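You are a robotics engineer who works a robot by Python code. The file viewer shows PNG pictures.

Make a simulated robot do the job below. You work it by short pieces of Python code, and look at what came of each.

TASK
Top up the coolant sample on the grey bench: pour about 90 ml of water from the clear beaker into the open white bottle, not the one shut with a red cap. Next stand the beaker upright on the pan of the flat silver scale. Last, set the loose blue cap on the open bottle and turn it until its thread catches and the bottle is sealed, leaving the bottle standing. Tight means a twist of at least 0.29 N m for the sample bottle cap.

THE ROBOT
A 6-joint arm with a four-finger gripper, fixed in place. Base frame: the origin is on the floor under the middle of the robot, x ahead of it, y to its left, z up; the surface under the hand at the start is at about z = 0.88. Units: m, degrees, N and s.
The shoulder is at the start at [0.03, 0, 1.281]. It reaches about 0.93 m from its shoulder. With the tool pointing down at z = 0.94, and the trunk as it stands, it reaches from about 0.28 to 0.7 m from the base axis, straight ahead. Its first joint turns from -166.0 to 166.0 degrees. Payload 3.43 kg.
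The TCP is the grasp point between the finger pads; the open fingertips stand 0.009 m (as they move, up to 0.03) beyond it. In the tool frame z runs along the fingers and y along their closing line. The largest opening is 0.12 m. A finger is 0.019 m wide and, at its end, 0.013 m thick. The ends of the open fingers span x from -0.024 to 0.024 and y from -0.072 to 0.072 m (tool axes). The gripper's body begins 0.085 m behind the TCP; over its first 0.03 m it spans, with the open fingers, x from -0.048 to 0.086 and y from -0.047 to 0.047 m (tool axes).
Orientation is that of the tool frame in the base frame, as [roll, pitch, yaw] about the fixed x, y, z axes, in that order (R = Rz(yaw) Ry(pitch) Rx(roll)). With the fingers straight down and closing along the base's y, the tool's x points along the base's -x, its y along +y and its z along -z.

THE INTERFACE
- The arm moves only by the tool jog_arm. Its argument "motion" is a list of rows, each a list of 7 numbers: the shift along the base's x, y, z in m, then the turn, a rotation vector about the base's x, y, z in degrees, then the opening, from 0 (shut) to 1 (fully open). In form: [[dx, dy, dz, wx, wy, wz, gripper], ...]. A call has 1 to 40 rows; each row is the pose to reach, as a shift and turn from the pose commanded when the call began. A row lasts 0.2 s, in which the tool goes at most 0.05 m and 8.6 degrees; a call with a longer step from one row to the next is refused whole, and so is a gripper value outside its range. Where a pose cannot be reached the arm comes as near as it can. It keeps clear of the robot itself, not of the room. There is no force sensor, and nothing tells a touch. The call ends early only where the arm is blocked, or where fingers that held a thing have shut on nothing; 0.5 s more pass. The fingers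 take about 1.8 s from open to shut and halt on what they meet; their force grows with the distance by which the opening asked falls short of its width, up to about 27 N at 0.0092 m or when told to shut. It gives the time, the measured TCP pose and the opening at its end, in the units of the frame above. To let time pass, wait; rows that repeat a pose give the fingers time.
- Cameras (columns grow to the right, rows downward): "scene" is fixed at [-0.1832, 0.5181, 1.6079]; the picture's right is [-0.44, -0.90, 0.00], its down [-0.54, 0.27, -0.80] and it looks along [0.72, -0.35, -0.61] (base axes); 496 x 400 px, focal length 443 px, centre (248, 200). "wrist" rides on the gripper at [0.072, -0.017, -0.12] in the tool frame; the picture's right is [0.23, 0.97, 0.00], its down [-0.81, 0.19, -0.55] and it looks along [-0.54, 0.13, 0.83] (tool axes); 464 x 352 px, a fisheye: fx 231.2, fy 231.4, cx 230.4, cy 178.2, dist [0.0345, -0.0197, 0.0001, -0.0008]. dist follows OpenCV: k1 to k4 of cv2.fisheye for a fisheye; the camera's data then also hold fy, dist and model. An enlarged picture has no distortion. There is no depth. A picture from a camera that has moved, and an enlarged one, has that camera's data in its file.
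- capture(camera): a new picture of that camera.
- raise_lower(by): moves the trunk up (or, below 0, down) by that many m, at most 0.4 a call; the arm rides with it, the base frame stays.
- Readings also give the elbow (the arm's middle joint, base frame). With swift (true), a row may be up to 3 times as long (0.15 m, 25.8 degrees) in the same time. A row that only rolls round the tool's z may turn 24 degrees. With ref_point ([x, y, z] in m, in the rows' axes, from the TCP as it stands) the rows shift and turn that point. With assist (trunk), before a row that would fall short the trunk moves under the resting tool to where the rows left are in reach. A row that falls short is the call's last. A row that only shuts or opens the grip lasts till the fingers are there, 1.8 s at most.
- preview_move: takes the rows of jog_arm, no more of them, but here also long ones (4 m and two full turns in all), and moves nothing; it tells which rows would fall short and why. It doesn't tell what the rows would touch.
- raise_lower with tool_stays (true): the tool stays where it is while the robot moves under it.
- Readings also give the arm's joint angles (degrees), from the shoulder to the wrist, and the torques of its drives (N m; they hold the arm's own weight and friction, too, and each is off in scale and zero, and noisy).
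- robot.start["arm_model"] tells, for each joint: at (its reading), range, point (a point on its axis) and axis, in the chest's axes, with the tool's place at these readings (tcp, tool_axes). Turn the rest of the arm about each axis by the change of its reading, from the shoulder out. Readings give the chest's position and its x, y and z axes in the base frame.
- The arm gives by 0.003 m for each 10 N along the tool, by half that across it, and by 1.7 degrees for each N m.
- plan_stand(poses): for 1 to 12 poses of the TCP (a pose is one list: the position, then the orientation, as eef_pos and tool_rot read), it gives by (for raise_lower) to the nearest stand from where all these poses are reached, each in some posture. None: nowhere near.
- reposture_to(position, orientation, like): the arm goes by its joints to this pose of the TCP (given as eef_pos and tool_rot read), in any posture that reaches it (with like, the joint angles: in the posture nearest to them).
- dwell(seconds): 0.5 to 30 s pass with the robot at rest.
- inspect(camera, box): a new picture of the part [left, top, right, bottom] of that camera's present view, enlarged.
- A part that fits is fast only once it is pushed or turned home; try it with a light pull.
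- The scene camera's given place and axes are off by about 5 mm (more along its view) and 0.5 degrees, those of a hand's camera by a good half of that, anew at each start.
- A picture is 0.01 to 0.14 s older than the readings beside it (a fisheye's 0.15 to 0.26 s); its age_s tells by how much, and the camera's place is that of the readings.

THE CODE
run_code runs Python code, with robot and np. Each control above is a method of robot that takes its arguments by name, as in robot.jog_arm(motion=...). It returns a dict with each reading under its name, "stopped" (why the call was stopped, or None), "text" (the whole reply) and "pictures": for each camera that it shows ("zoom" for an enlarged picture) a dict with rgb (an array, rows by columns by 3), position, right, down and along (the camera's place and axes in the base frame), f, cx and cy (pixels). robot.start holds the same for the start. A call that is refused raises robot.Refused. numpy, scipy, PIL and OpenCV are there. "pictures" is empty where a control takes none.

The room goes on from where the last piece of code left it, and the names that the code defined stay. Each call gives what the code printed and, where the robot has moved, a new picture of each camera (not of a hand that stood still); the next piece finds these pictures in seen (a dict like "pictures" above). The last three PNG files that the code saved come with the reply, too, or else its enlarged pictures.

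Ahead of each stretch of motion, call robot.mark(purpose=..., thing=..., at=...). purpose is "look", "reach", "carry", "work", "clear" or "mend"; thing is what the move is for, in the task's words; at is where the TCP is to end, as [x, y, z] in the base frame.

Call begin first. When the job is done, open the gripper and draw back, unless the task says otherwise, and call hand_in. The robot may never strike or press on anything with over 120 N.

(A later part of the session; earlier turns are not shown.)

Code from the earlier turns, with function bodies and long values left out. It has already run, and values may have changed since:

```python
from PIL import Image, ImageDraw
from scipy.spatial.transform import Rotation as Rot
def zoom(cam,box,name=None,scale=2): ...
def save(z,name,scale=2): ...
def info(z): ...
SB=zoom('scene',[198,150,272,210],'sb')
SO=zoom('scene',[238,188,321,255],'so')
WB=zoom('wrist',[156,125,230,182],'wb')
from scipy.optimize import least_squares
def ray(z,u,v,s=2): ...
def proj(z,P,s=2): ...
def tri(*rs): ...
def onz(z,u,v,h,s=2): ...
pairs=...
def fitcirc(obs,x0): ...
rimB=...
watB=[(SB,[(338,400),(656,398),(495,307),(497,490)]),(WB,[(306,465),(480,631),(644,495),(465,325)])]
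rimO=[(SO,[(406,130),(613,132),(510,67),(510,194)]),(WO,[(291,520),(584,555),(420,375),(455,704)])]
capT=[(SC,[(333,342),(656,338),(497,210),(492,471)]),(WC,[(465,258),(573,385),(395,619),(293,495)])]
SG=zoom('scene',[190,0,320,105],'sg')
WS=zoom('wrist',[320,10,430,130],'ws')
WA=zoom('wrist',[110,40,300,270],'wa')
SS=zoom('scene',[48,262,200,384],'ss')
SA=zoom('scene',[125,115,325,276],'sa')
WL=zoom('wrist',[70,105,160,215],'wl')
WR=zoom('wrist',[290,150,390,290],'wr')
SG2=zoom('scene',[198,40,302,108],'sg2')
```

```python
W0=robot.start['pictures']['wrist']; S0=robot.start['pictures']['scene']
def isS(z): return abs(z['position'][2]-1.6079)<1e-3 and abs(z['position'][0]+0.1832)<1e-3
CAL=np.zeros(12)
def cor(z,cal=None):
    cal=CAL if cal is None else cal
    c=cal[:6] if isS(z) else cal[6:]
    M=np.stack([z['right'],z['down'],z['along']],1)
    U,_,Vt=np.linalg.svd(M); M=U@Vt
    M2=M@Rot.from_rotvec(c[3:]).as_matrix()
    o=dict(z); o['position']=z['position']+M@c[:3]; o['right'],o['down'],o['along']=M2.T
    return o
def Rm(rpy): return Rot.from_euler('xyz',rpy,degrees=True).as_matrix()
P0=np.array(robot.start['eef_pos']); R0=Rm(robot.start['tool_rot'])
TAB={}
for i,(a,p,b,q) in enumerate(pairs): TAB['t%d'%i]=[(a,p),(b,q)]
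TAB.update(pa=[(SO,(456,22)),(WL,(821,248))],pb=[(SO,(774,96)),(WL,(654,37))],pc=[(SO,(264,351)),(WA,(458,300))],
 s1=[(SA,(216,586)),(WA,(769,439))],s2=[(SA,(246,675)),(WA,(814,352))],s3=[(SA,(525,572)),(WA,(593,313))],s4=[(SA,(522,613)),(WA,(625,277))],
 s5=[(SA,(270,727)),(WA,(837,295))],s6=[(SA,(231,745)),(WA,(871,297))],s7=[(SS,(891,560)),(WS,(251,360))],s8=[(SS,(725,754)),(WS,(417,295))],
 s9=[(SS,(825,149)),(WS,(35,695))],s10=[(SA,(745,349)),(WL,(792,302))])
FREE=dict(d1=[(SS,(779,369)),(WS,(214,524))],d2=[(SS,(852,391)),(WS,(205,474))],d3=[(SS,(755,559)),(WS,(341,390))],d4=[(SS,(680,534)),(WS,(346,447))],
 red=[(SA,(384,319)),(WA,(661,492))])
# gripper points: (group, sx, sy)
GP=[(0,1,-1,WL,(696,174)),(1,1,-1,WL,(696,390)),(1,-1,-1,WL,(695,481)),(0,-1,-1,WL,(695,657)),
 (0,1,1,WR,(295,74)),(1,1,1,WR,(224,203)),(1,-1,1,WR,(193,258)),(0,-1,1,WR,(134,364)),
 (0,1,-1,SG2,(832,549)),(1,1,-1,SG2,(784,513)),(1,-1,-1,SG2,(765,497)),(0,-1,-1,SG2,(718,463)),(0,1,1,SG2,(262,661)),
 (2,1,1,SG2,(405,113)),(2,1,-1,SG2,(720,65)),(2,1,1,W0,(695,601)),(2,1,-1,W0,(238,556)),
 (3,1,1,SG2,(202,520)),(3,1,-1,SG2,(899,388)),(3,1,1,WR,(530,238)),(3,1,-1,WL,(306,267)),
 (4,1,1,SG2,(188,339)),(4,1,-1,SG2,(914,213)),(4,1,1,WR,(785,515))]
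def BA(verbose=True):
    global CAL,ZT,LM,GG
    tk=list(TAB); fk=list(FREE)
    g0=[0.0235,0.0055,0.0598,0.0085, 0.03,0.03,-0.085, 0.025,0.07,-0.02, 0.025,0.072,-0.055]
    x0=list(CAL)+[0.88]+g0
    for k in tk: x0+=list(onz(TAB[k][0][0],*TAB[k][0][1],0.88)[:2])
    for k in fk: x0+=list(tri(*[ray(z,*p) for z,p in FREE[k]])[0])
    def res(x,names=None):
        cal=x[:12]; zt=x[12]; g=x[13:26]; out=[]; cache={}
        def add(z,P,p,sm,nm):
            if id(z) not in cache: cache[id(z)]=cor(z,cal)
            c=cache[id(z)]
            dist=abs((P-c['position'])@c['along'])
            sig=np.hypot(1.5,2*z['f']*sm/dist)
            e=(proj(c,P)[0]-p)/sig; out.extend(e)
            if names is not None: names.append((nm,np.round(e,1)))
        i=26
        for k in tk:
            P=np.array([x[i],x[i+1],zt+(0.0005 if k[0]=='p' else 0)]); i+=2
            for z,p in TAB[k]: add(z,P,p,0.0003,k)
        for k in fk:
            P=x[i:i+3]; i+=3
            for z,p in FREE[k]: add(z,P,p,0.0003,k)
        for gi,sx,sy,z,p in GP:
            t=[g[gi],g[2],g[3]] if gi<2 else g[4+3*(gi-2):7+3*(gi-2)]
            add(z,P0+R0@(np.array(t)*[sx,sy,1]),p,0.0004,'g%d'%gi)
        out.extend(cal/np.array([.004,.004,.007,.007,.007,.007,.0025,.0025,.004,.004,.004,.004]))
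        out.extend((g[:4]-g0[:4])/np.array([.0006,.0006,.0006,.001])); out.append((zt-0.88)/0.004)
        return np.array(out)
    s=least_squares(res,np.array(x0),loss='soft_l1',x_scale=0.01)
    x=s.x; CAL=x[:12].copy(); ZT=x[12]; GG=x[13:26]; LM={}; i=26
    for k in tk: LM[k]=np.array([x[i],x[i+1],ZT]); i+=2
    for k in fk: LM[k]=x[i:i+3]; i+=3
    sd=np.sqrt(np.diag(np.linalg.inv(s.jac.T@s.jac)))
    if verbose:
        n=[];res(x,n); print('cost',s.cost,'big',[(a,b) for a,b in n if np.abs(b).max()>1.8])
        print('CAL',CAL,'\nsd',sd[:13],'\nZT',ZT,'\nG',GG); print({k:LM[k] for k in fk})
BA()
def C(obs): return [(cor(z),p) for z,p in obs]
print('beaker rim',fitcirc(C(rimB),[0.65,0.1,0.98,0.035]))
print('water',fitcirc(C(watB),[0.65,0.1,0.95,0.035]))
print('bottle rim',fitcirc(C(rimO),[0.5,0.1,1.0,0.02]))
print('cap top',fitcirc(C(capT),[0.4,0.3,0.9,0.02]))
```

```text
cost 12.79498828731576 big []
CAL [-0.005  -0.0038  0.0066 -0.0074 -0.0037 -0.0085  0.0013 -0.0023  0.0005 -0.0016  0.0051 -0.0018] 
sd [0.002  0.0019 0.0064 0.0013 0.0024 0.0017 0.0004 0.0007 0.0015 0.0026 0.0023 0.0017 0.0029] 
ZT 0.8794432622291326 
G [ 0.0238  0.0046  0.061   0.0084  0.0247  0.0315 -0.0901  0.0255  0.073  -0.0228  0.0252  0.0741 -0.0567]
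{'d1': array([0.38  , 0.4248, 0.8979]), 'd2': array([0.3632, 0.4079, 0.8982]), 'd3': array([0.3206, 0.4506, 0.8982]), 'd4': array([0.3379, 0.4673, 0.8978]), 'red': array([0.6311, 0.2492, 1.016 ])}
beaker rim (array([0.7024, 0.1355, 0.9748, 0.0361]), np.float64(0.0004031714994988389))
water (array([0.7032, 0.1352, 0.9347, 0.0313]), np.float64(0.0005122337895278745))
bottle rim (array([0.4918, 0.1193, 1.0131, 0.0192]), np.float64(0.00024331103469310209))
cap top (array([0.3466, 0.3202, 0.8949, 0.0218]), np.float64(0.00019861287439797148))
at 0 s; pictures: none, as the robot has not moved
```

```python
botB=[(SB,[(497,673),(490,424),(400,648),(600,645)]),(WB,[(515,532),(510,236),(400,478),(600,510)])]
print('inner bottom',fitcirc(C(botB),[0.7,0.13,0.885,0.027]))
botB2=[(SB,[(497,673),(400,648),(600,645)]),(WB,[(515,532),(510,236),(400,478),(600,510)])]
print('inner bottom',fitcirc(C(botB2),[0.7,0.13,0.885,0.027]))
def circ(c,r,n=72,R=np.eye(3)):
    a=np.linspace(0,2*np.pi,n,endpoint=False)
    return np.array(c)+r*(np.outer(np.cos(a),R[:,0])+np.outer(np.sin(a),R[:,1]))
def overlay(z,sets,name,s=2,enh=False):
    a=z['rgb']
    if enh:
        lo,hi=enh; a=np.clip((a.astype(float)-lo)/(hi-lo)*255,0,255).astype(np.uint8)
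    im=Image.fromarray(a); im=im.resize((im.width*s,im.height*s),Image.BICUBIC); d=ImageDraw.Draw(im)
    cols=['red','lime','yellow','cyan','magenta','orange','blue']
    for i,P in enumerate(sets):
        for u,v in proj(cor(z),P,s): d.ellipse([u-1.2,v-1.2,u+0.4,v+0.4],fill=cols[i%7])
    im.save(name+'.png')
bx,by=0.7027,0.1354
sets=[circ([bx,by,0.9748],0.0361,36),circ([bx,by,0.9347],0.0313,36),circ([bx,by,ZT+0.006],0.0285,36),circ([bx,by,ZT],0.0305,36)]
overlay(SB,sets,'o1',enh=(80,170)); overlay(WB,sets,'o2',enh=(110,200))
# shelf edge
o,d1=ray(cor(S0),0,148,1); _,d2=ray(cor(S0),222,5,1); n=np.cross(d1,d2)
for p in [(742,621),(850,568),(925,517)]:
    oo,dd=ray(cor(W0),*p); print('shelf',oo+dd*((o-oo)@n)/(dd@n))
for p in [(375,85),(965,272),(680,745),(22,505)]: print('scale',onz(cor(SS),*p,0.898))
print('plate corner',tri(ray(cor(SA),987,239),ray(cor(WL),241,197)),onz(cor(SA),745,212,0.915))
print('edge',onz(cor(S0),368,100,0.88,1),onz(cor(S0),276,390,0.88,1))
print('steel',onz(cor(W0),870,100,0.88), onz(cor(S0),0,378,1.0,1))
```

```text
inner bottom (array([0.6954, 0.1392, 0.9037, 0.0358]), np.float64(0.007426275124269792))
inner bottom (array([0.7048, 0.1359, 0.8901, 0.0319]), np.float64(0.001162880120485637))
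shelf [0.6471 0.3708 1.3013]
shelf [0.5951 0.4182 1.3036]
shelf [0.5543 0.4615 1.3026]
scale [0.5461 0.5107 0.898 ]
scale [0.3907 0.3624 0.898 ]
scale [0.2747 0.4849 0.898 ]
scale [0.4267 0.6335 0.898 ]
plate corner (array([ 0.6857, -0.1326,  0.9239]), [np.float64(0.00012490956451535423), np.float64(0.00012490956451541253)]) [ 0.7818 -0.0279  0.915 ]
edge [ 1.041 -0.569  0.88 ] [0.169  0.2984 0.88  ]
steel [0.2583 0.6729 0.88  ] [0.3024 0.6928 1.    ]
at 0 s; pictures: o1.png, o2.png
```

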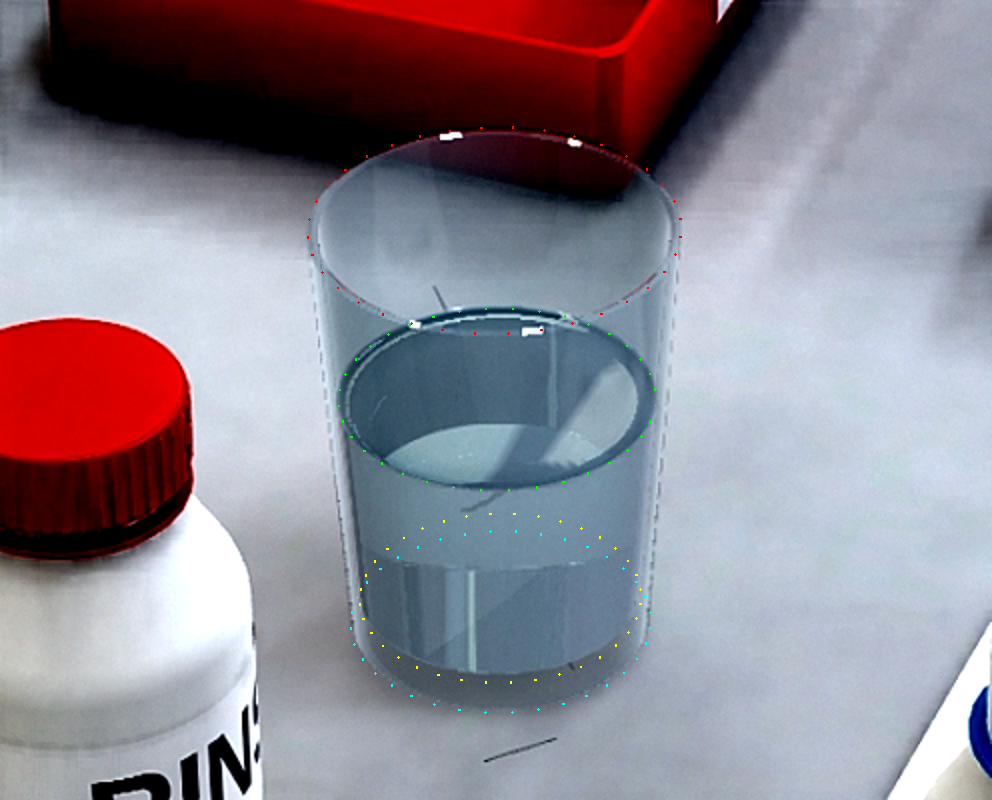

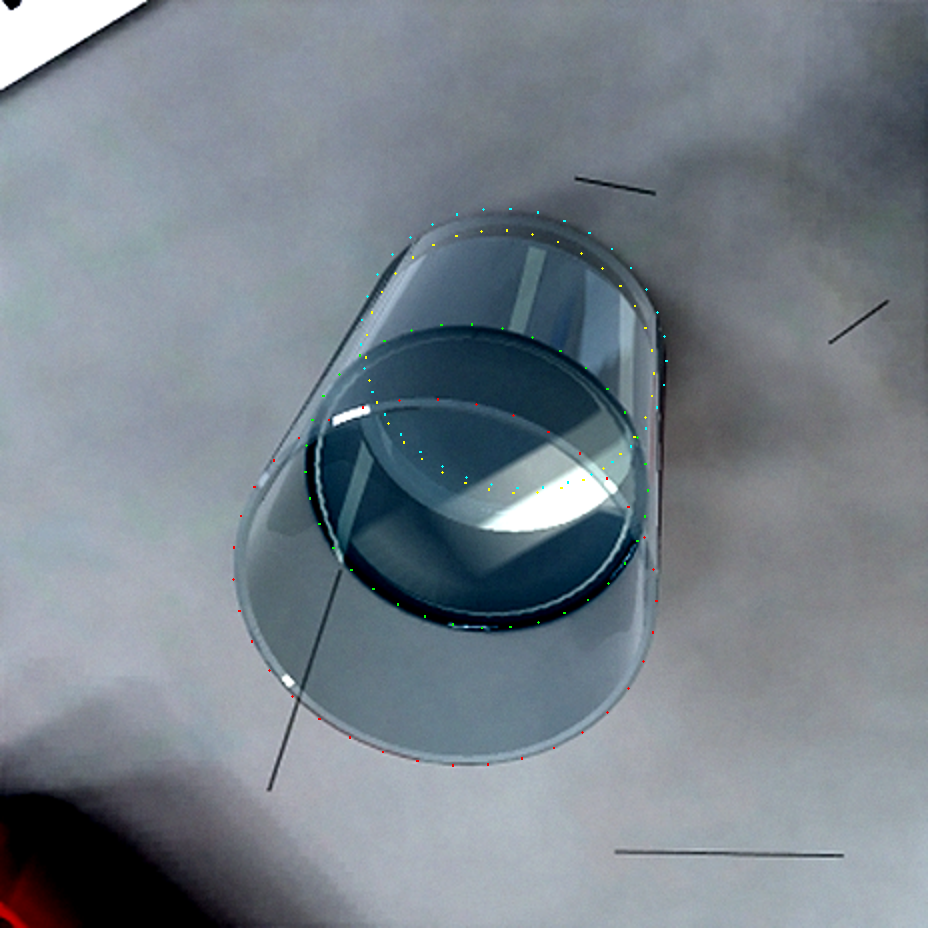

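```python
from scipy.spatial.transform import Slerp
AM=robot.start['arm_model']
def fk(q,chest=np.array([-0.0002,0,1.2818])):
    R=np.eye(3); t=np.zeros(3); pts=[]
    for i in range(7):
        a=np.array(AM['axis'][i]); p=np.array(AM['point'][i]); pts.append(R@p+t+chest)
        if np.linalg.norm(a)<0.5: continue
        Ri=Rot.from_rotvec(a/np.linalg.norm(a)*np.radians(q[i]-AM['at'][i])).as_matrix()
        t=t+R@(p-Ri@p); R=R@Ri
    return R@np.array(AM['tcp'])+t+chest, R@np.array(AM['tool_axes']).T, pts
def ik(P,R,q0,chest=np.array([-0.0002,0,1.2818])):
    def f(q):
        p,r,_=fk(q,chest); return np.r_[(p-P)*5,Rot.from_matrix(r@R.T).as_rotvec(),1e-6*(q-q0)]
    return least_squares(f,np.array(q0,float)).x
def Rtool(psi,al):
    return Rot.from_euler('z',psi,degrees=True).as_matrix()@Rot.from_euler('y',al-90,degrees=True).as_matrix()@np.diag([-1.,1,-1])
CMD=[P0.copy(),R0.copy(),1.0]
def rows_of(path):
    return [[*map(float,p-CMD[0]),*map(float,Rot.from_matrix(R@CMD[1].T).as_rotvec(degrees=True)),float(g)] for p,R,g in path]
def steps(path):
    q=[CMD]+list(path)
    return len(path),max(np.linalg.norm(a[0]-b[0]) for a,b in zip(q,q[1:])),max(np.degrees(Rot.from_matrix(a[1]@b[1].T).magnitude()) for a,b in zip(q,q[1:]))
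LOG=[]
def go(path,**kw):
    global CMD,LAST
    r=robot.jog_arm(motion=rows_of(path),**kw); LAST=r; LOG.append(r)
    print(r['text'])
    if r['stopped'] is None: CMD=[np.array(path[-1][0],float),path[-1][1].copy(),path[-1][2]]
    else: print('STOPPED',r['stopped'])
    print('err mm',(np.array(r['eef_pos'])-path[-1][0])*1000,'deg',Rot.from_matrix(Rm(r['tool_rot'])@path[-1][1].T).as_rotvec(degrees=True))
    return r
def ease(s): s=np.clip(s,0,1); return s*s*(3-2*s)
def bez(pts,s):
    pts=[np.array(p,float) for p in pts]
    while len(pts)>1: pts=[a+(b-a)*s for a,b in zip(pts,pts[1:])]
    return pts[0]
def slerp(Ra,Rb,s): return Rot.from_rotvec(Rot.from_matrix(Rb@Ra.T).as_rotvec()*s).as_matrix()@Ra
def showik(path,q,every=1):
    ch=np.array(LAST['chest position'])
    for i,(p,R,g) in enumerate(path):
        q=ik(p,R,q,ch)
        if i%every==0 or i==len(path)-1: print(i,p,np.round(q,0),'wrist',fk(q,ch)[2][5])
    return q
LAST=robot.start
PSI,AL=42,33
Rg=Rtool(PSI,AL); print(Rg)
Pg=np.array([bx,by,ZT+0.039])-0.013*Rg[:,2]
Ppre=Pg-0.075*Rg[:,2]+[0,0,0.01]
N=16
path=[(bez([P0,[0.58,0.08,1.17],Ppre-0.05*Rg[:,2]+[0,0,0.03],Ppre],ease(s)),slerp(R0,Rg,ease(s*1.05)),1-0.13*ease(s)) for s in np.arange(1,N+1)/N]
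print(Pg,steps(path))
q=showik(path+[(Pg,Rg,1)],np.array(robot.start['joint angles']))
print(robot.preview_move(motion=rows_of(path+[(Pg,Rg,0.87)]))['text'])
```

```text
[[-0.4047 -0.6691  0.6233]
 [-0.3644  0.7431  0.5612]
 [-0.8387  0.     -0.5446]]
[0.6946 0.1281 0.9255] (16, np.float64(0.03442880504342442), np.float64(6.85359633232071))
0 [0.5318 0.1734 1.2663] [-19.  29.   0.  77.   0.  73.  19.] wrist [0.5289 0.1723 1.5143]
1 [0.5365 0.1646 1.2567] [-18.  28.   0.  81.   0.  68.  16.] wrist [0.5254 0.1602 1.5044]
2 [0.5436 0.1517 1.2413] [-16.  27.   0.  85.   1.  62.  12.] wrist [0.5202 0.1419 1.4879]
3 [0.5526 0.1367 1.2207] [-14.  27.   0.  91.   2.  53.   6.] wrist [0.5136 0.1192 1.465 ]
4 [0.5628 0.1211 1.1959] [-11.  27.   0.  96.   5.  43.  -2.] wrist [0.5063 0.0938 1.4358]
5 [0.5737 0.1065 1.1677] [ -8.  28.   0. 101.  12.  33. -14.] wrist [0.4989 0.0674 1.4009]
6 [0.5849 0.0941 1.1376] [ -5.  30.   0. 106.  27.  23. -35.] wrist [0.4922 0.0415 1.3615]
7 [0.596  0.0846 1.1071] [ -2.  34.  -0. 108.  56.  18. -70.] wrist [0.4868 0.0175 1.3194]
8 [0.6066 0.0783 1.0777] [   0.   39.   -0.  110.   90.   20. -110.] wrist [ 0.4833 -0.0036  1.2767]
9 [0.6164 0.0752 1.0508] [   3.   44.   -0.  109.  108.   26. -134.] wrist [ 0.4818 -0.0211  1.2355]
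10 [0.6252 0.0749 1.0275] [   4.   49.   -0.  108.  115.   32. -147.] wrist [ 0.4822 -0.0347  1.198 ]
11 [0.6328 0.0766 1.0086] [   6.   54.    0.  106.  118.   38. -154.] wrist [ 0.4842 -0.0444  1.1659]
12 [0.6391 0.0795 0.9941] [   6.   58.    0.  103.  119.   43. -158.] wrist [ 0.487  -0.0506  1.1406]
13 [0.6438 0.0827 0.9842] [   7.   61.    0.  101.  120.   45. -161.] wrist [ 0.4899 -0.0536  1.1229]
14 [0.6468 0.0851 0.9783] [   7.   62.    0.  100.  120.   46. -162.] wrist [ 0.4922 -0.0539  1.1135]
15 [0.6479 0.086  0.9764] [   7.   63.    0.   99.  120.   46. -162.] wrist [ 0.4932 -0.0531  1.1114]
16 [0.6946 0.1281 0.9255] [   1.   73.    0.   84.  121.   42. -157.] wrist [ 0.54   -0.011   1.0606]
every row is in reach
at 0 s; pictures: scene, wrist
```

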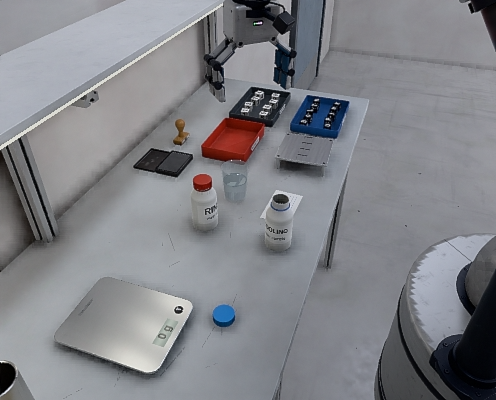

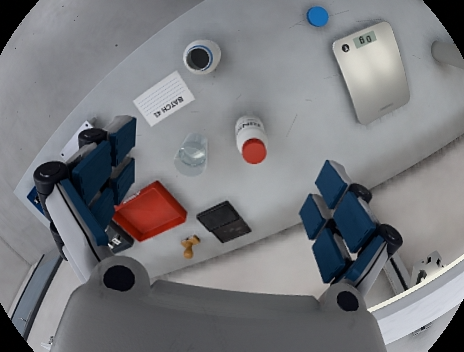

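```python
OB=np.array([0.4918,0.1193,1.0131]); RB=np.array([0.6311,0.2492,1.016])
def dbottle(P,B):
    r=np.hypot(P[:,0]-B[0],P[:,1]-B[1]); h=P[:,2]-B[2]
    d=[]
    for R_,top in [(0.0195 if B is OB else 0.022,0),(0.0225,-0.015),(0.028,-0.025),(0.0325,-0.032)]:
        a=r-R_; b=h-top
        d.append(np.where((a<0)&(b<0),np.maximum(a,b),np.hypot(np.maximum(a,0),np.maximum(b,0))))
    return np.min(d)
def boxpts(x,y,z,n=7): return np.array(np.meshgrid(np.linspace(*x,n),np.linspace(*y,n),np.linspace(*z,n))).reshape(3,-1).T
def handpts(w):
    dz=np.sqrt(0.0541**2-(w/2+0.014-0.0315)**2)-0.0334
    f=np.r_[boxpts((-.025,.025),(w/2,w/2+.014),(-.02+dz,.009+dz),4),boxpts((-.026,.026),(w/2,w/2+.023),(-.066+dz,-.014+dz),4)]
    return np.r_[f,f*[1,-1,1],boxpts((-.048,.048),(-.047,.047),(-.2,-.085)),boxpts((.055,.1),(-.04,.002),(-.155,-.11),4),boxpts((-.06,.06),(-.07,.07),(-.3,-.2))]
def clear(path):
    for i,(p,R,g) in enumerate(path):
        H=handpts(g*0.12)@R.T+p
        yield round(dbottle(H,OB),3),round(dbottle(H,RB),3),round(H[:,2].min()-ZT,3)
N=18
path=[(bez([P0,[0.58,0.08,1.19],Ppre-0.05*Rg[:,2]+[0,0,0.03],Ppre],ease(s)),Rtool(PSI*ease(s*1.45),90+(AL-90)*ease(s)),1-0.13*ease(s)) for s in np.arange(1,N+1)/N]
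print(steps(path)); q=showik(path+[(Pg,Rg,1)],np.array(robot.start['joint angles']))
print(np.array(list(clear(path+[(Pg,Rg,0.87),(Pg,Rg,0.55)]))))
# beaker model
HB=0.0954; B0=0.008; RI0=0.0283; RI1=0.0343
def vol_level(h): 
    r=RI0+(RI1-RI0)*(h-B0)/(HB-B0); return np.pi*(h-B0)*(RI0**2+RI0*r+r*r)/3*1e6
def vol_tilt(t,head=0):
    t=np.radians(t); h=np.linspace(B0,HB,800); r=RI0+(RI1-RI0)*(h-B0)/(HB-B0)
    x0=RI1-((HB-h)*np.cos(t)+head)/np.sin(t); u=np.clip(x0/r,-1,1)
    return np.mean(r*r*(np.arccos(u)-u*np.sqrt(1-u*u)))*(HB-B0)*1e6
print('V0',vol_level(0.9347-ZT))
for t in range(46,82,2): print(t,round(vol_tilt(t),1),round(vol_tilt(t,0.001),1),round(vol_tilt(t,0.002),1))
```

```text
(18, np.float64(0.030955645867321035), np.float64(6.688093494906075))
0 [0.5314 0.174  1.2675] [-19.  29.  -0.  77.  -0.  73.  18.] wrist [0.5292 0.1741 1.5155]
1 [0.5352 0.1669 1.2612] [-19.  29.  -0.  79.  -1.  70.  16.] wrist [0.5267 0.1666 1.5091]
2 [0.541  0.1564 1.2508] [-17.  28.  -0.  83.  -1.  65.  12.] wrist [0.5228 0.1545 1.4981]
3 [0.5484 0.1435 1.2362] [-16.  27.  -0.  87.  -1.  59.   6.] wrist [0.5178 0.1381 1.4823]
4 [0.557  0.1297 1.2176] [-14.  27.  -0.  91.   0.  51.  -1.] wrist [0.5123 0.1179 1.4612]
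5 [0.5664 0.1161 1.1953] [-11.  27.  -0.  96.   3.  43. -11.] wrist [0.5069 0.0946 1.4351]
6 [0.5762 0.1035 1.17  ] [ -8.  28.  -0. 100.  10.  34. -24.] wrist [0.5024 0.0692 1.4043]
7 [0.5862 0.0929 1.1427] [ -5.  30.  -0. 103.  22.  26. -43.] wrist [0.4994 0.0432 1.3697]
8 [0.596  0.0846 1.1146] [ -2.  34.  -0. 105.  43.  22. -70.] wrist [0.4981 0.0181 1.3326]
9 [0.6054 0.0788 1.087 ] [  1.  38.  -0. 106.  67.  22. -99.] wrist [ 0.4981 -0.0045  1.2944]
10 [0.6143 0.0756 1.061 ] [   3.   43.   -0.  106.   86.   25. -122.] wrist [ 0.4985 -0.0231  1.2568]
11 [0.6224 0.0747 1.0378] [   4.   47.   -0.  105.   98.   29. -137.] wrist [ 0.4982 -0.0364  1.2215]
12 [0.6296 0.0757 1.0182] [   5.   52.   -0.  104.  107.   34. -147.] wrist [ 0.4964 -0.0442  1.1897]
13 [0.6358 0.0778 1.0024] [   6.   55.   -0.  103.  113.   38. -153.] wrist [ 0.4949 -0.0489  1.1625]
14 [0.6408 0.0806 0.9907] [   6.   59.   -0.  102.  116.   41. -157.] wrist [ 0.494  -0.0515  1.1407]
15 [0.6446 0.0833 0.9826] [   6.   61.   -0.  100.  118.   44. -160.] wrist [ 0.4935 -0.0526  1.1247]
16 [0.647  0.0853 0.9779] [   7.   62.   -0.  100.  120.   46. -161.] wrist [ 0.4933 -0.053   1.1148]
17 [0.6479 0.086  0.9764] [   7.   63.   -0.   99.  120.   46. -162.] wrist [ 0.4932 -0.0531  1.1114]
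18 [0.6946 0.1281 0.9255] [   1.   73.   -0.   84.  121.   42. -157.] wrist [ 0.54   -0.011   1.0606]
[[0.245 0.248 0.379]
 [0.238 0.242 0.372]
 [0.227 0.233 0.36 ]
 [0.213 0.22  0.343]
 [0.195 0.204 0.323]
 [0.169 0.186 0.298]
 [0.141 0.166 0.271]
 [0.112 0.147 0.241]
 [0.085 0.128 0.211]
 [0.064 0.113 0.182]
 [0.051 0.1   0.155]
 [0.043 0.092 0.13 ]
 [0.038 0.085 0.11 ]
 [0.035 0.077 0.093]
 [0.034 0.07  0.081]
 [0.031 0.066 0.073]
 [0.03  0.064 0.068]
 [0.03  0.063 0.067]
 [0.04  0.03  0.016]
 [0.04  0.046 0.01 ]]
V0 133.05234411807632
46 151.4 156.0 160.6
48 143.7 148.5 153.2
50 135.6 140.5 145.3
52 126.8 131.9 136.9
54 117.5 122.7 127.9
56 107.5 112.8 118.2
58 97.4 102.7 108.1
60 87.4 92.6 98.0
62 77.7 82.8 88.0
64 68.3 73.3 78.3
66 59.3 64.1 69.0
68 50.8 55.3 60.0
70 42.6 47.0 51.5
72 35.0 39.1 43.4
74 27.9 31.7 35.8
76 21.3 24.9 28.7
78 15.4 18.6 22.1
80 10.1 13.0 16.1
at 0 s; pictures: none, as the robot has not moved
```

```python
robot.mark(purpose='reach',thing='clear beaker',at=[float(v) for v in Pg])
r=go(path)
W1=zoom('wrist',[120,70,340,290],'w1'); info(W1)
```

```text
time_s: 4.0
eef_pos: [0.6463, 0.085, 0.9737]
tool_rot: [179.8, 56.9, -138.3]
grip_width: 0.1037
joint angles: [6.7, 62.8, 0.0, 99.5, 119.8, 46.6, -161.5]
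joint torques: [-1.12, -23.75, -0.09, -4.89, 0.46, 1.88, 0.32]
elbow: [0.358, -0.0384, 1.4104]
joints allow a turn about the tool's z of: [330.0, -10.0]
trunk travel left (down, up): [-0.193, 0.247]
chest position: [-0.0001, 0.0, 1.2818]
chest axes: [[1.0, 0.0, 0.0], [0.0, 1.0, 0.0], [0.0, 0.0, 1.0]]
err mm [-1.5537 -1.0161 -2.6715] deg [ 0.0145  0.1473 -0.1324]
{'position': array([ 0.5536, -0.0215,  0.9783]), 'right': array([-0.7443,  0.6403, -0.1898]), 'down': array([-0.1416,  0.1264,  0.9818]), 'along': array([ 0.6526,  0.7577, -0.0034]), 'f': 417.1, 'cx': 232.8, 'cy': 227.3, 'age_s': 0.232, 'rgb': (464, 464, 3)}
at 4 s; pictures: scene, wrist, w1.png
```

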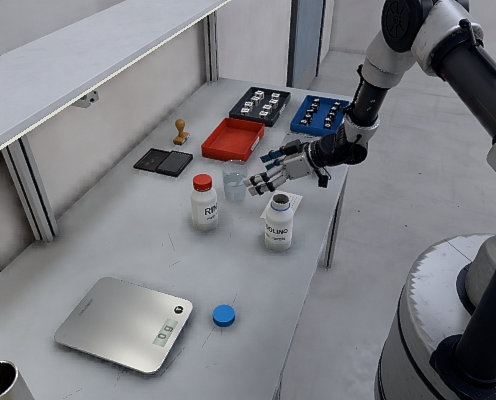

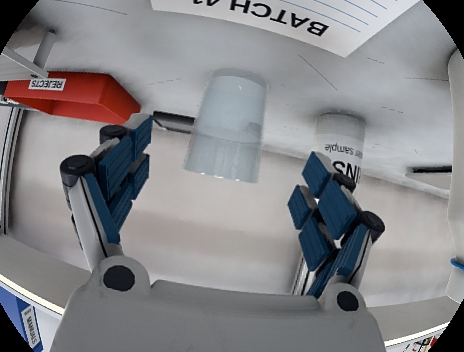

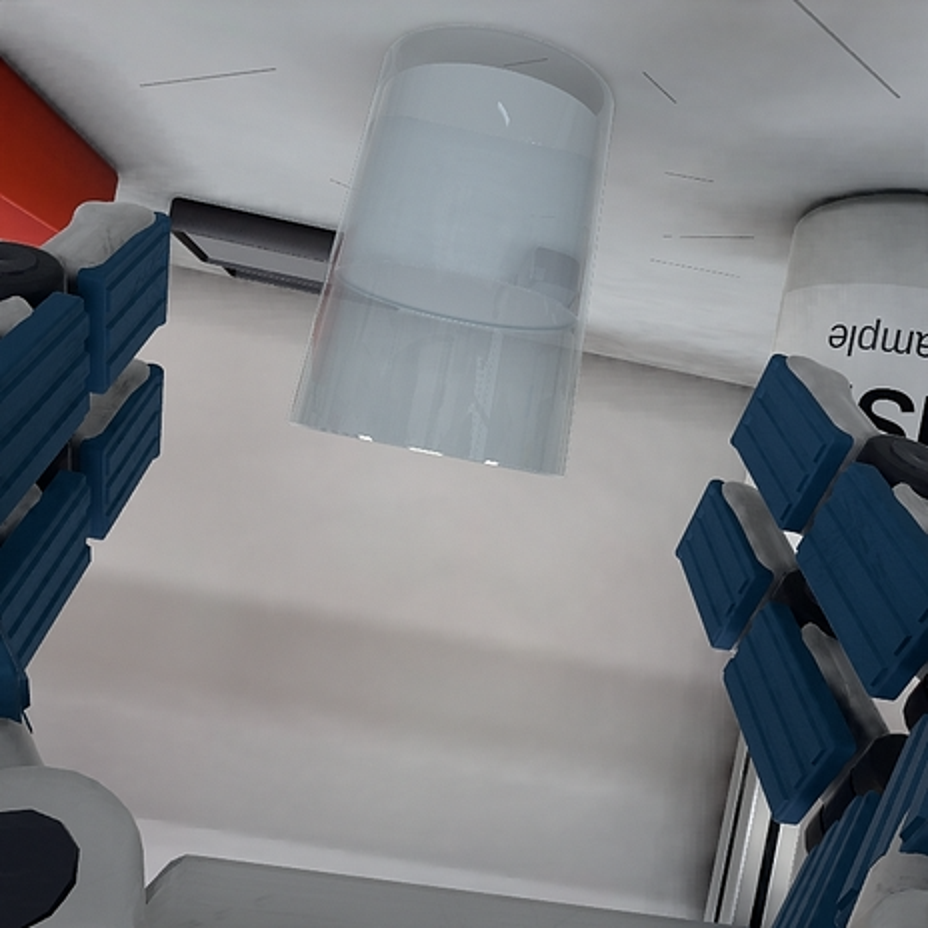

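```python
W1b=zoom('wrist',[165,60,295,190],'w1b'); 
W1c=zoom('wrist',[130,0,370,130])
overlay(W1c,[np.array([LM[k] for k in ['pa','pc','t0','t1','s3','s4']])],'w1c')
print({k:proj(cor(W1c),LM[k])[0] for k in ['pa','pc','t0','t1','s3','s4']})
print({k:proj(cor(W1),LM[k])[0] for k in ['t0','t1','t9']})
sets=[circ([bx,by,0.9748],0.0361,36),circ([bx,by,0.9347],0.0313,36),circ([bx,by,ZT+0.008],0.0283,36),circ([bx,by,ZT],0.030,36)]
overlay(W1b,sets,'o1',enh=(100,200))
```

```text
{'pa': array([ 89.2666, 299.8585]), 'pc': array([722.8482, 484.2289]), 't0': array([494.3073, 596.9335]), 't1': array([518.2627, 619.3269]), 's3': array([829.4012, 650.8878]), 's4': array([945.9233, 661.2898])}
{'t0': array([633.9597,  69.5984]), 't1': array([665.6897,  99.2596]), 't9': array([134.4606,  82.2008])}
at 4 s; pictures: w1b.png, w1c.png, o1.png
```

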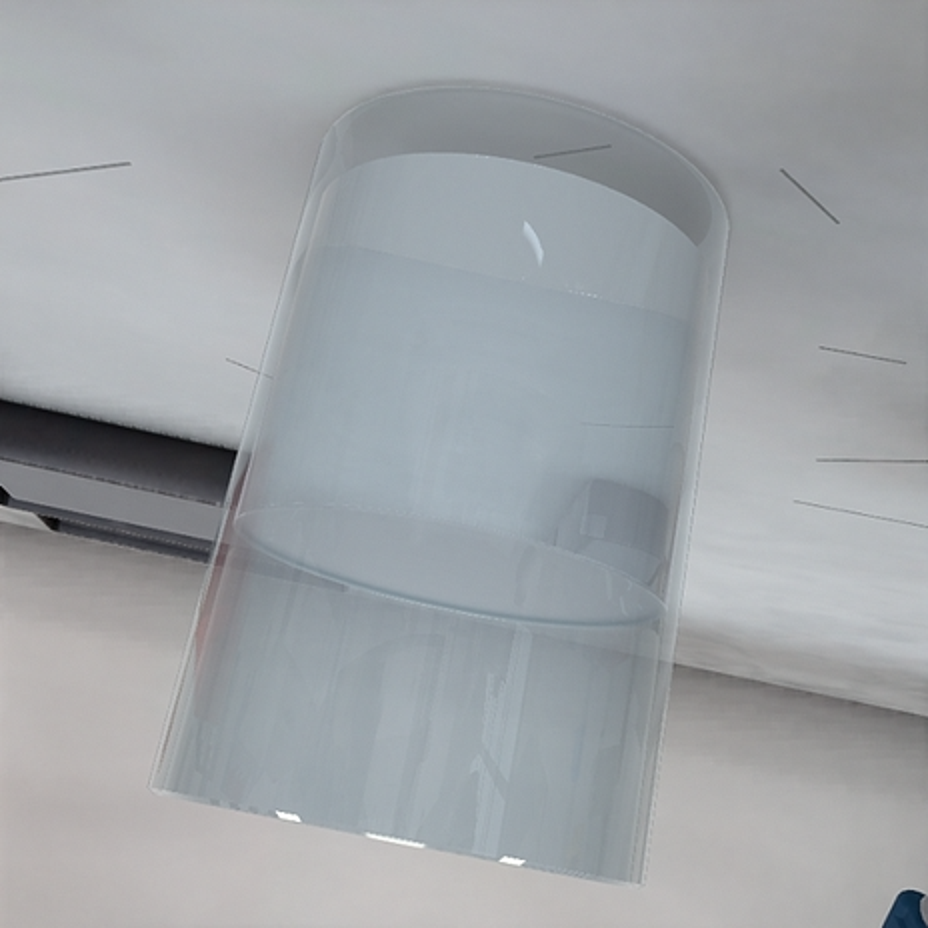

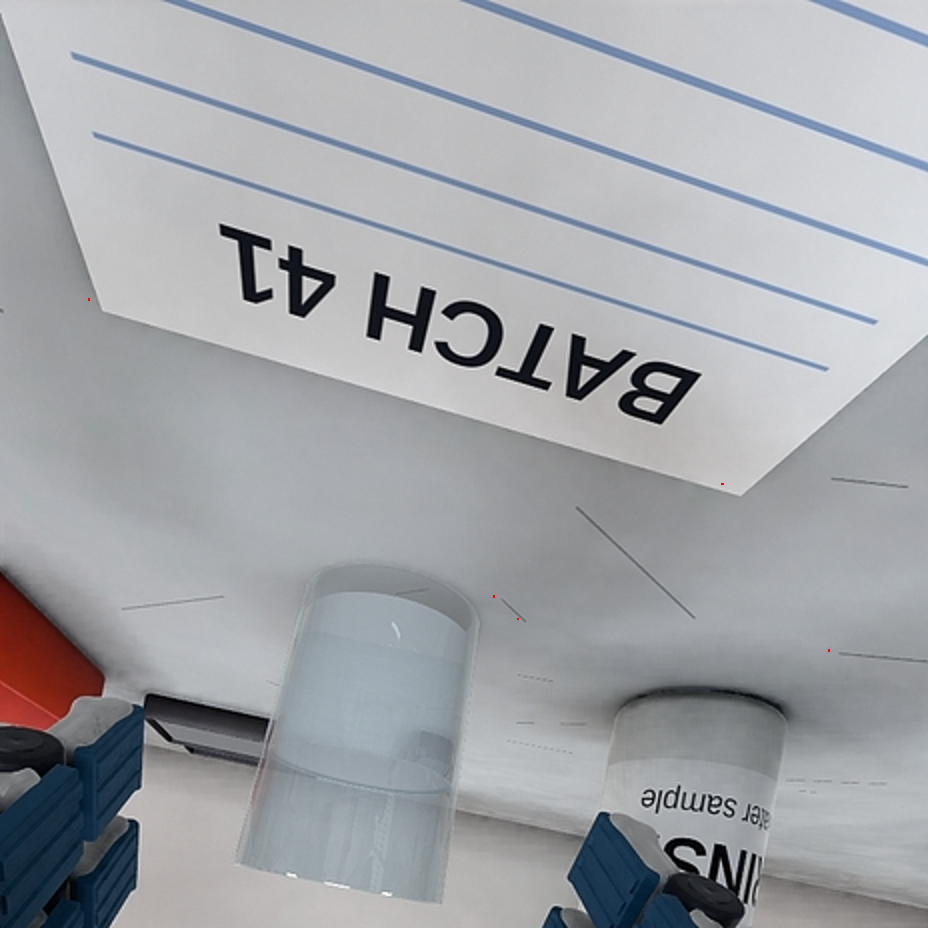

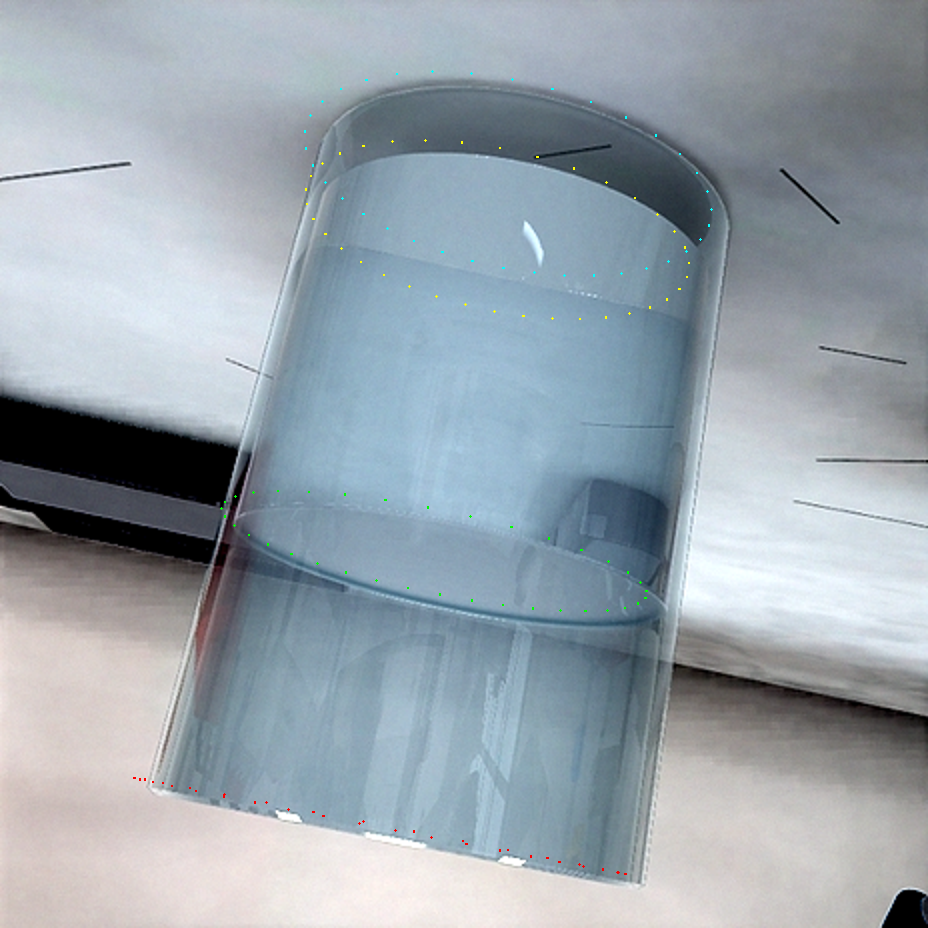

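```python
TAB['pa'].append((W1c,(103,311))); TAB['pc'].append((W1c,(741,495))); TAB['t0'].append((W1b,(781,169))); TAB['t1'].append((W1b,(839,223)))
TAB['s3'].append((W1c,(839,653))); TAB['t9'].append((W1,(140,86)))
PO={}
def key(z): return tuple(np.round(z['position'],4))
def cor(z,cal=None,po=None):
    cal=CAL if cal is None else cal; po=PO if po is None else po
    c=cal[:6] if isS(z) else cal[6:]+po.get(key(z),0)
    M=np.stack([z['right'],z['down'],z['along']],1)
    U,_,Vt=np.linalg.svd(M); M=U@Vt
    M2=M@Rot.from_rotvec(c[3:]).as_matrix()
    o=dict(z); o['position']=z['position']+M@c[:3]; o['right'],o['down'],o['along']=M2.T
    return o
def BA(verbose=True):
    global CAL,ZT,LM,GG,PO
    tk=list(TAB); fk=list(FREE)
    pk=sorted({key(z) for v in list(TAB.values())+list(FREE.values()) for z,p in v if not isS(z)})
    g0=[0.0235,0.0050,0.0603,0.0085, 0.025,0.03,-0.09, 0.025,0.07,-0.02, 0.025,0.072,-0.055]
    x0=list(CAL)+[0.88]+g0+[0]*(6*len(pk)); i0=len(x0)
    for k in tk: x0+=list(onz(cor(TAB[k][0][0]),*TAB[k][0][1],0.88)[:2])
    for k in fk: x0+=list(tri(*[ray(cor(z),*p) for z,p in FREE[k]])[0])
    def res(x,names=None):
        cal=x[:12]; zt=x[12]; g=x[13:26]; out=[]; cache={}
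        po={k:x[26+6*j:32+6*j] for j,k in enumerate(pk)}
        def add(z,P,p,sm,nm,usepo=True):
            kk=(id(z),usepo)
            if kk not in cache: cache[kk]=cor(z,cal,po if usepo else {})
            c=cache[kk]
            dist=abs((P-c['position'])@c['along'])
            sig=np.hypot(1.5,2*z['f']*sm/dist)
            e=(proj(c,P)[0]-p)/sig; out.extend(e)
            if names is not None: names.append((nm,np.round(e,1)))
        i=i0
        for k in tk:
            P=np.array([x[i],x[i+1],zt+(0.0005 if k[0]=='p' else 0)]); i+=2
            for z,p in TAB[k]: add(z,P,p,0.0003,k)
        for k in fk:
            P=x[i:i+3]; i+=3
            for z,p in FREE[k]: add(z,P,p,0.0003,k)
        for gi,sx,sy,z,p in GP:
            t=[g[gi],g[2],g[3]] if gi<2 else g[4+3*(gi-2):7+3*(gi-2)]
            add(z,P0+R0@(np.array(t)*[sx,sy,1]),p,0.001 if isS(z) else 0.0004,'g%d'%gi,False)
        out.extend(cal/np.array([.004,.004,.007,.007,.007,.007,.0025,.0025,.004,.004,.004,.004]))
        for k in pk: out.extend(po[k]/np.array([.0005]*3+[.0015]*3))
        out.extend((g[:4]-g0[:4])/np.array([.0006,.0006,.0006,.001])); out.append((zt-0.88)/0.004)
        return np.array(out)
    s=least_squares(res,np.array(x0),loss='soft_l1',x_scale=0.01)
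    x=s.x; CAL=x[:12].copy(); ZT=x[12]; GG=x[13:26]; LM={}; i=i0
    PO={k:x[26+6*j:32+6*j] for j,k in enumerate(pk)}
    for k in tk: LM[k]=np.array([x[i],x[i+1],ZT]); i+=2
    for k in fk: LM[k]=x[i:i+3]; i+=3
    sd=np.sqrt(np.diag(np.linalg.inv(s.jac.T@s.jac)))
    if verbose:
        n=[];res(x,n); print('cost',s.cost,'big',[(a,b) for a,b in n if np.abs(b).max()>1.8])
        print('CAL',CAL,'\nsd',sd[:13],'\nZT',ZT,'\nG',GG,'\nPO',list(PO.values())); print({k:LM[k] for k in fk})
BA()
def fitc(obs,x0,fix={}):
    obs=C(obs)
    def res(x):
        out=[]
        for z,pts in obs:
            uv=proj(z,circ(x[:3],x[3],360)); a=uv; b=np.roll(uv,-1,0); d=b-a
            mm=2*z['f']/abs((x[:3]-z['position'])@z['along'])/1000
            for p in pts:
                t=np.clip(((p-a)*d).sum(1)/(d*d).sum(1),0,1); e=a+t[:,None]*d-p; j=np.argmin((e*e).sum(1))
                out.append(np.sign(d[j,0]*e[j,1]-d[j,1]*e[j,0])*np.linalg.norm(e[j])/mm)
        for k,v in fix.items(): out.append((x[k]-v)*1e4)
        return np.array(out)
    s=least_squares(res,np.array(x0,float),x_scale=0.001); return s.x,np.round(s.fun,2)
print('rim',fitc(rimB+[(W1b,[(149,790),(644,885),(395,842)])],[bx,by,0.976,0.036]))
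print('water',fitc(watB+[(W1b,[(233,522),(666,610),(440,609),(450,524)])],[bx,by,0.936,0.031]))
print('inner bottom',fitc([(SB,[(497,673),(400,648),(600,645)]),(WB,[(510,236)]),(W1b,[(430,152),(340,175),(600,187),(697,246)])],[bx,by,0.889,0.028]))
print('outer bottom',fitc([(SB,[(497,709)]),(WB,[(500,213)]),(W1b,[(450,85),(323,140),(600,116),(729,220)])],[bx,by,0.88,0.03]))
print('bottle rim',fitc(rimO,[0.492,0.119,1.013,0.02]))
print('cap top',fitc(capT,[0.347,0.32,0.895,0.022]))
print(fk(LAST['joint angles'])[0],LAST['eef_pos'])
```

```text
cost 15.449363173013305 big []
CAL [-0.0047 -0.0041  0.008  -0.008  -0.0043 -0.0075  0.0013 -0.0025  0.0013 -0.0006  0.005  -0.0012] 
sd [0.0021 0.0016 0.0037 0.0014 0.0024 0.002  0.0005 0.0007 0.0013 0.0023 0.0026 0.0017 0.001 ] 
ZT 0.8803906926993023 
G [ 0.0237  0.0046  0.0608  0.0089  0.0245  0.0315 -0.0892  0.0252  0.073  -0.022   0.025   0.074  -0.0559] 
PO [array([ 0.0004, -0.    , -0.0001,  0.0003,  0.0013,  0.0003]), array([-0.0004,  0.    ,  0.    , -0.0007, -0.0005,  0.0003])]
{'d1': array([0.3796, 0.4251, 0.8989]), 'd2': array([0.3628, 0.4083, 0.8991]), 'd3': array([0.3204, 0.4509, 0.8993]), 'd4': array([0.3376, 0.4676, 0.8988]), 'red': array([0.63  , 0.2497, 1.0165])}
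rim (array([0.7006, 0.1366, 0.9759, 0.036 ]), array([ 0.08,  0.32,  0.01, -0.02,  0.04,  0.38,  0.  ,  0.12, -0.09, -0.13,  0.23, -0.28,  0.4 ,  0.16,  0.59]))
water (array([0.7009, 0.1365, 0.9364, 0.0313]), array([-0.26,  0.2 ,  0.33, -0.36,  0.37, -0.07,  0.83, -0.03, -0.51, -0.39, -0.62, -0.05]))
inner bottom (array([0.701 , 0.1366, 0.8892, 0.0285]), array([-0.03,  0.11,  0.38, -0.09, -0.28,  0.03,  0.23, -0.31]))
outer bottom (array([0.701 , 0.1368, 0.8812, 0.0299]), array([ 0.01,  0.01, -0.32,  0.07,  0.32, -0.07]))
bottle rim (array([0.4912, 0.1203, 1.0133, 0.0191]), array([ 0.27, -0.03, -0.  , -0.04, -0.11, -0.33,  0.18,  0.01]))
cap top (array([0.3463, 0.3208, 0.8958, 0.0217]), array([-0.02, -0.23,  0.02, -0.  ,  0.04,  0.07, -0.1 ,  0.21]))
[0.6471 0.0848 0.9758] [0.6463, 0.085, 0.9737]
at 4 s; pictures: none, as the robot has not moved
```

```python
bx,by=0.7009,0.1366; HB=0.0955; B0=0.0085; RI0=0.0285; RI1=0.0342
print('V0',vol_level(0.9364-0.8805))
Pg=np.array([bx,by,0.8805+0.039])-0.013*Rg[:,2]
OFF=np.array([0.0012,0.001,0.0022])
Pa=CMD[0].copy(); N=7
path=[(bez([Pa,Pg+OFF-0.035*Rg[:,2],Pg+OFF],ease(s)),Rg,0.87-0.12*ease(s)) for s in np.arange(1,N+1)/N]
path+=[(Pg+OFF,Rg,0.0)]
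robot.mark(purpose='reach',thing='clear beaker',at=[float(v) for v in Pg])
r=go(path); RG=r
W2=zoom('wrist',[100,40,360,300],'w2'); S2=zoom('scene',[198,145,282,213],'s2')
```

```text
V0 134.6118171351918
time_s: 6.9
eef_pos: [0.6914, 0.1292, 0.9286]
tool_rot: [-179.9, 57.1, -137.6]
grip_width: 0.0656
joint angles: [1.1, 72.7, 0.0, 85.0, 122.0, 42.7, -157.6]
joint torques: [-1.35, -25.81, 0.7, -5.95, 0.47, 1.77, 0.4]
elbow: [0.382, -0.008, 1.349]
joints allow a turn about the tool's z of: [330.0, -10.0]
trunk travel left (down, up): [-0.193, 0.247]
chest position: [-0.0002, 0.0, 1.2818]
chest axes: [[1.0, 0.0, 0.0], [0.0, 1.0, 0.0], [0.0, 0.0, 1.0]]
err mm [-2.5977 -1.1047 -0.1803] deg [ 0.0269 -0.1106  0.3161]
at 7 s; pictures: scene, wrist, w2.png, s2.png
```

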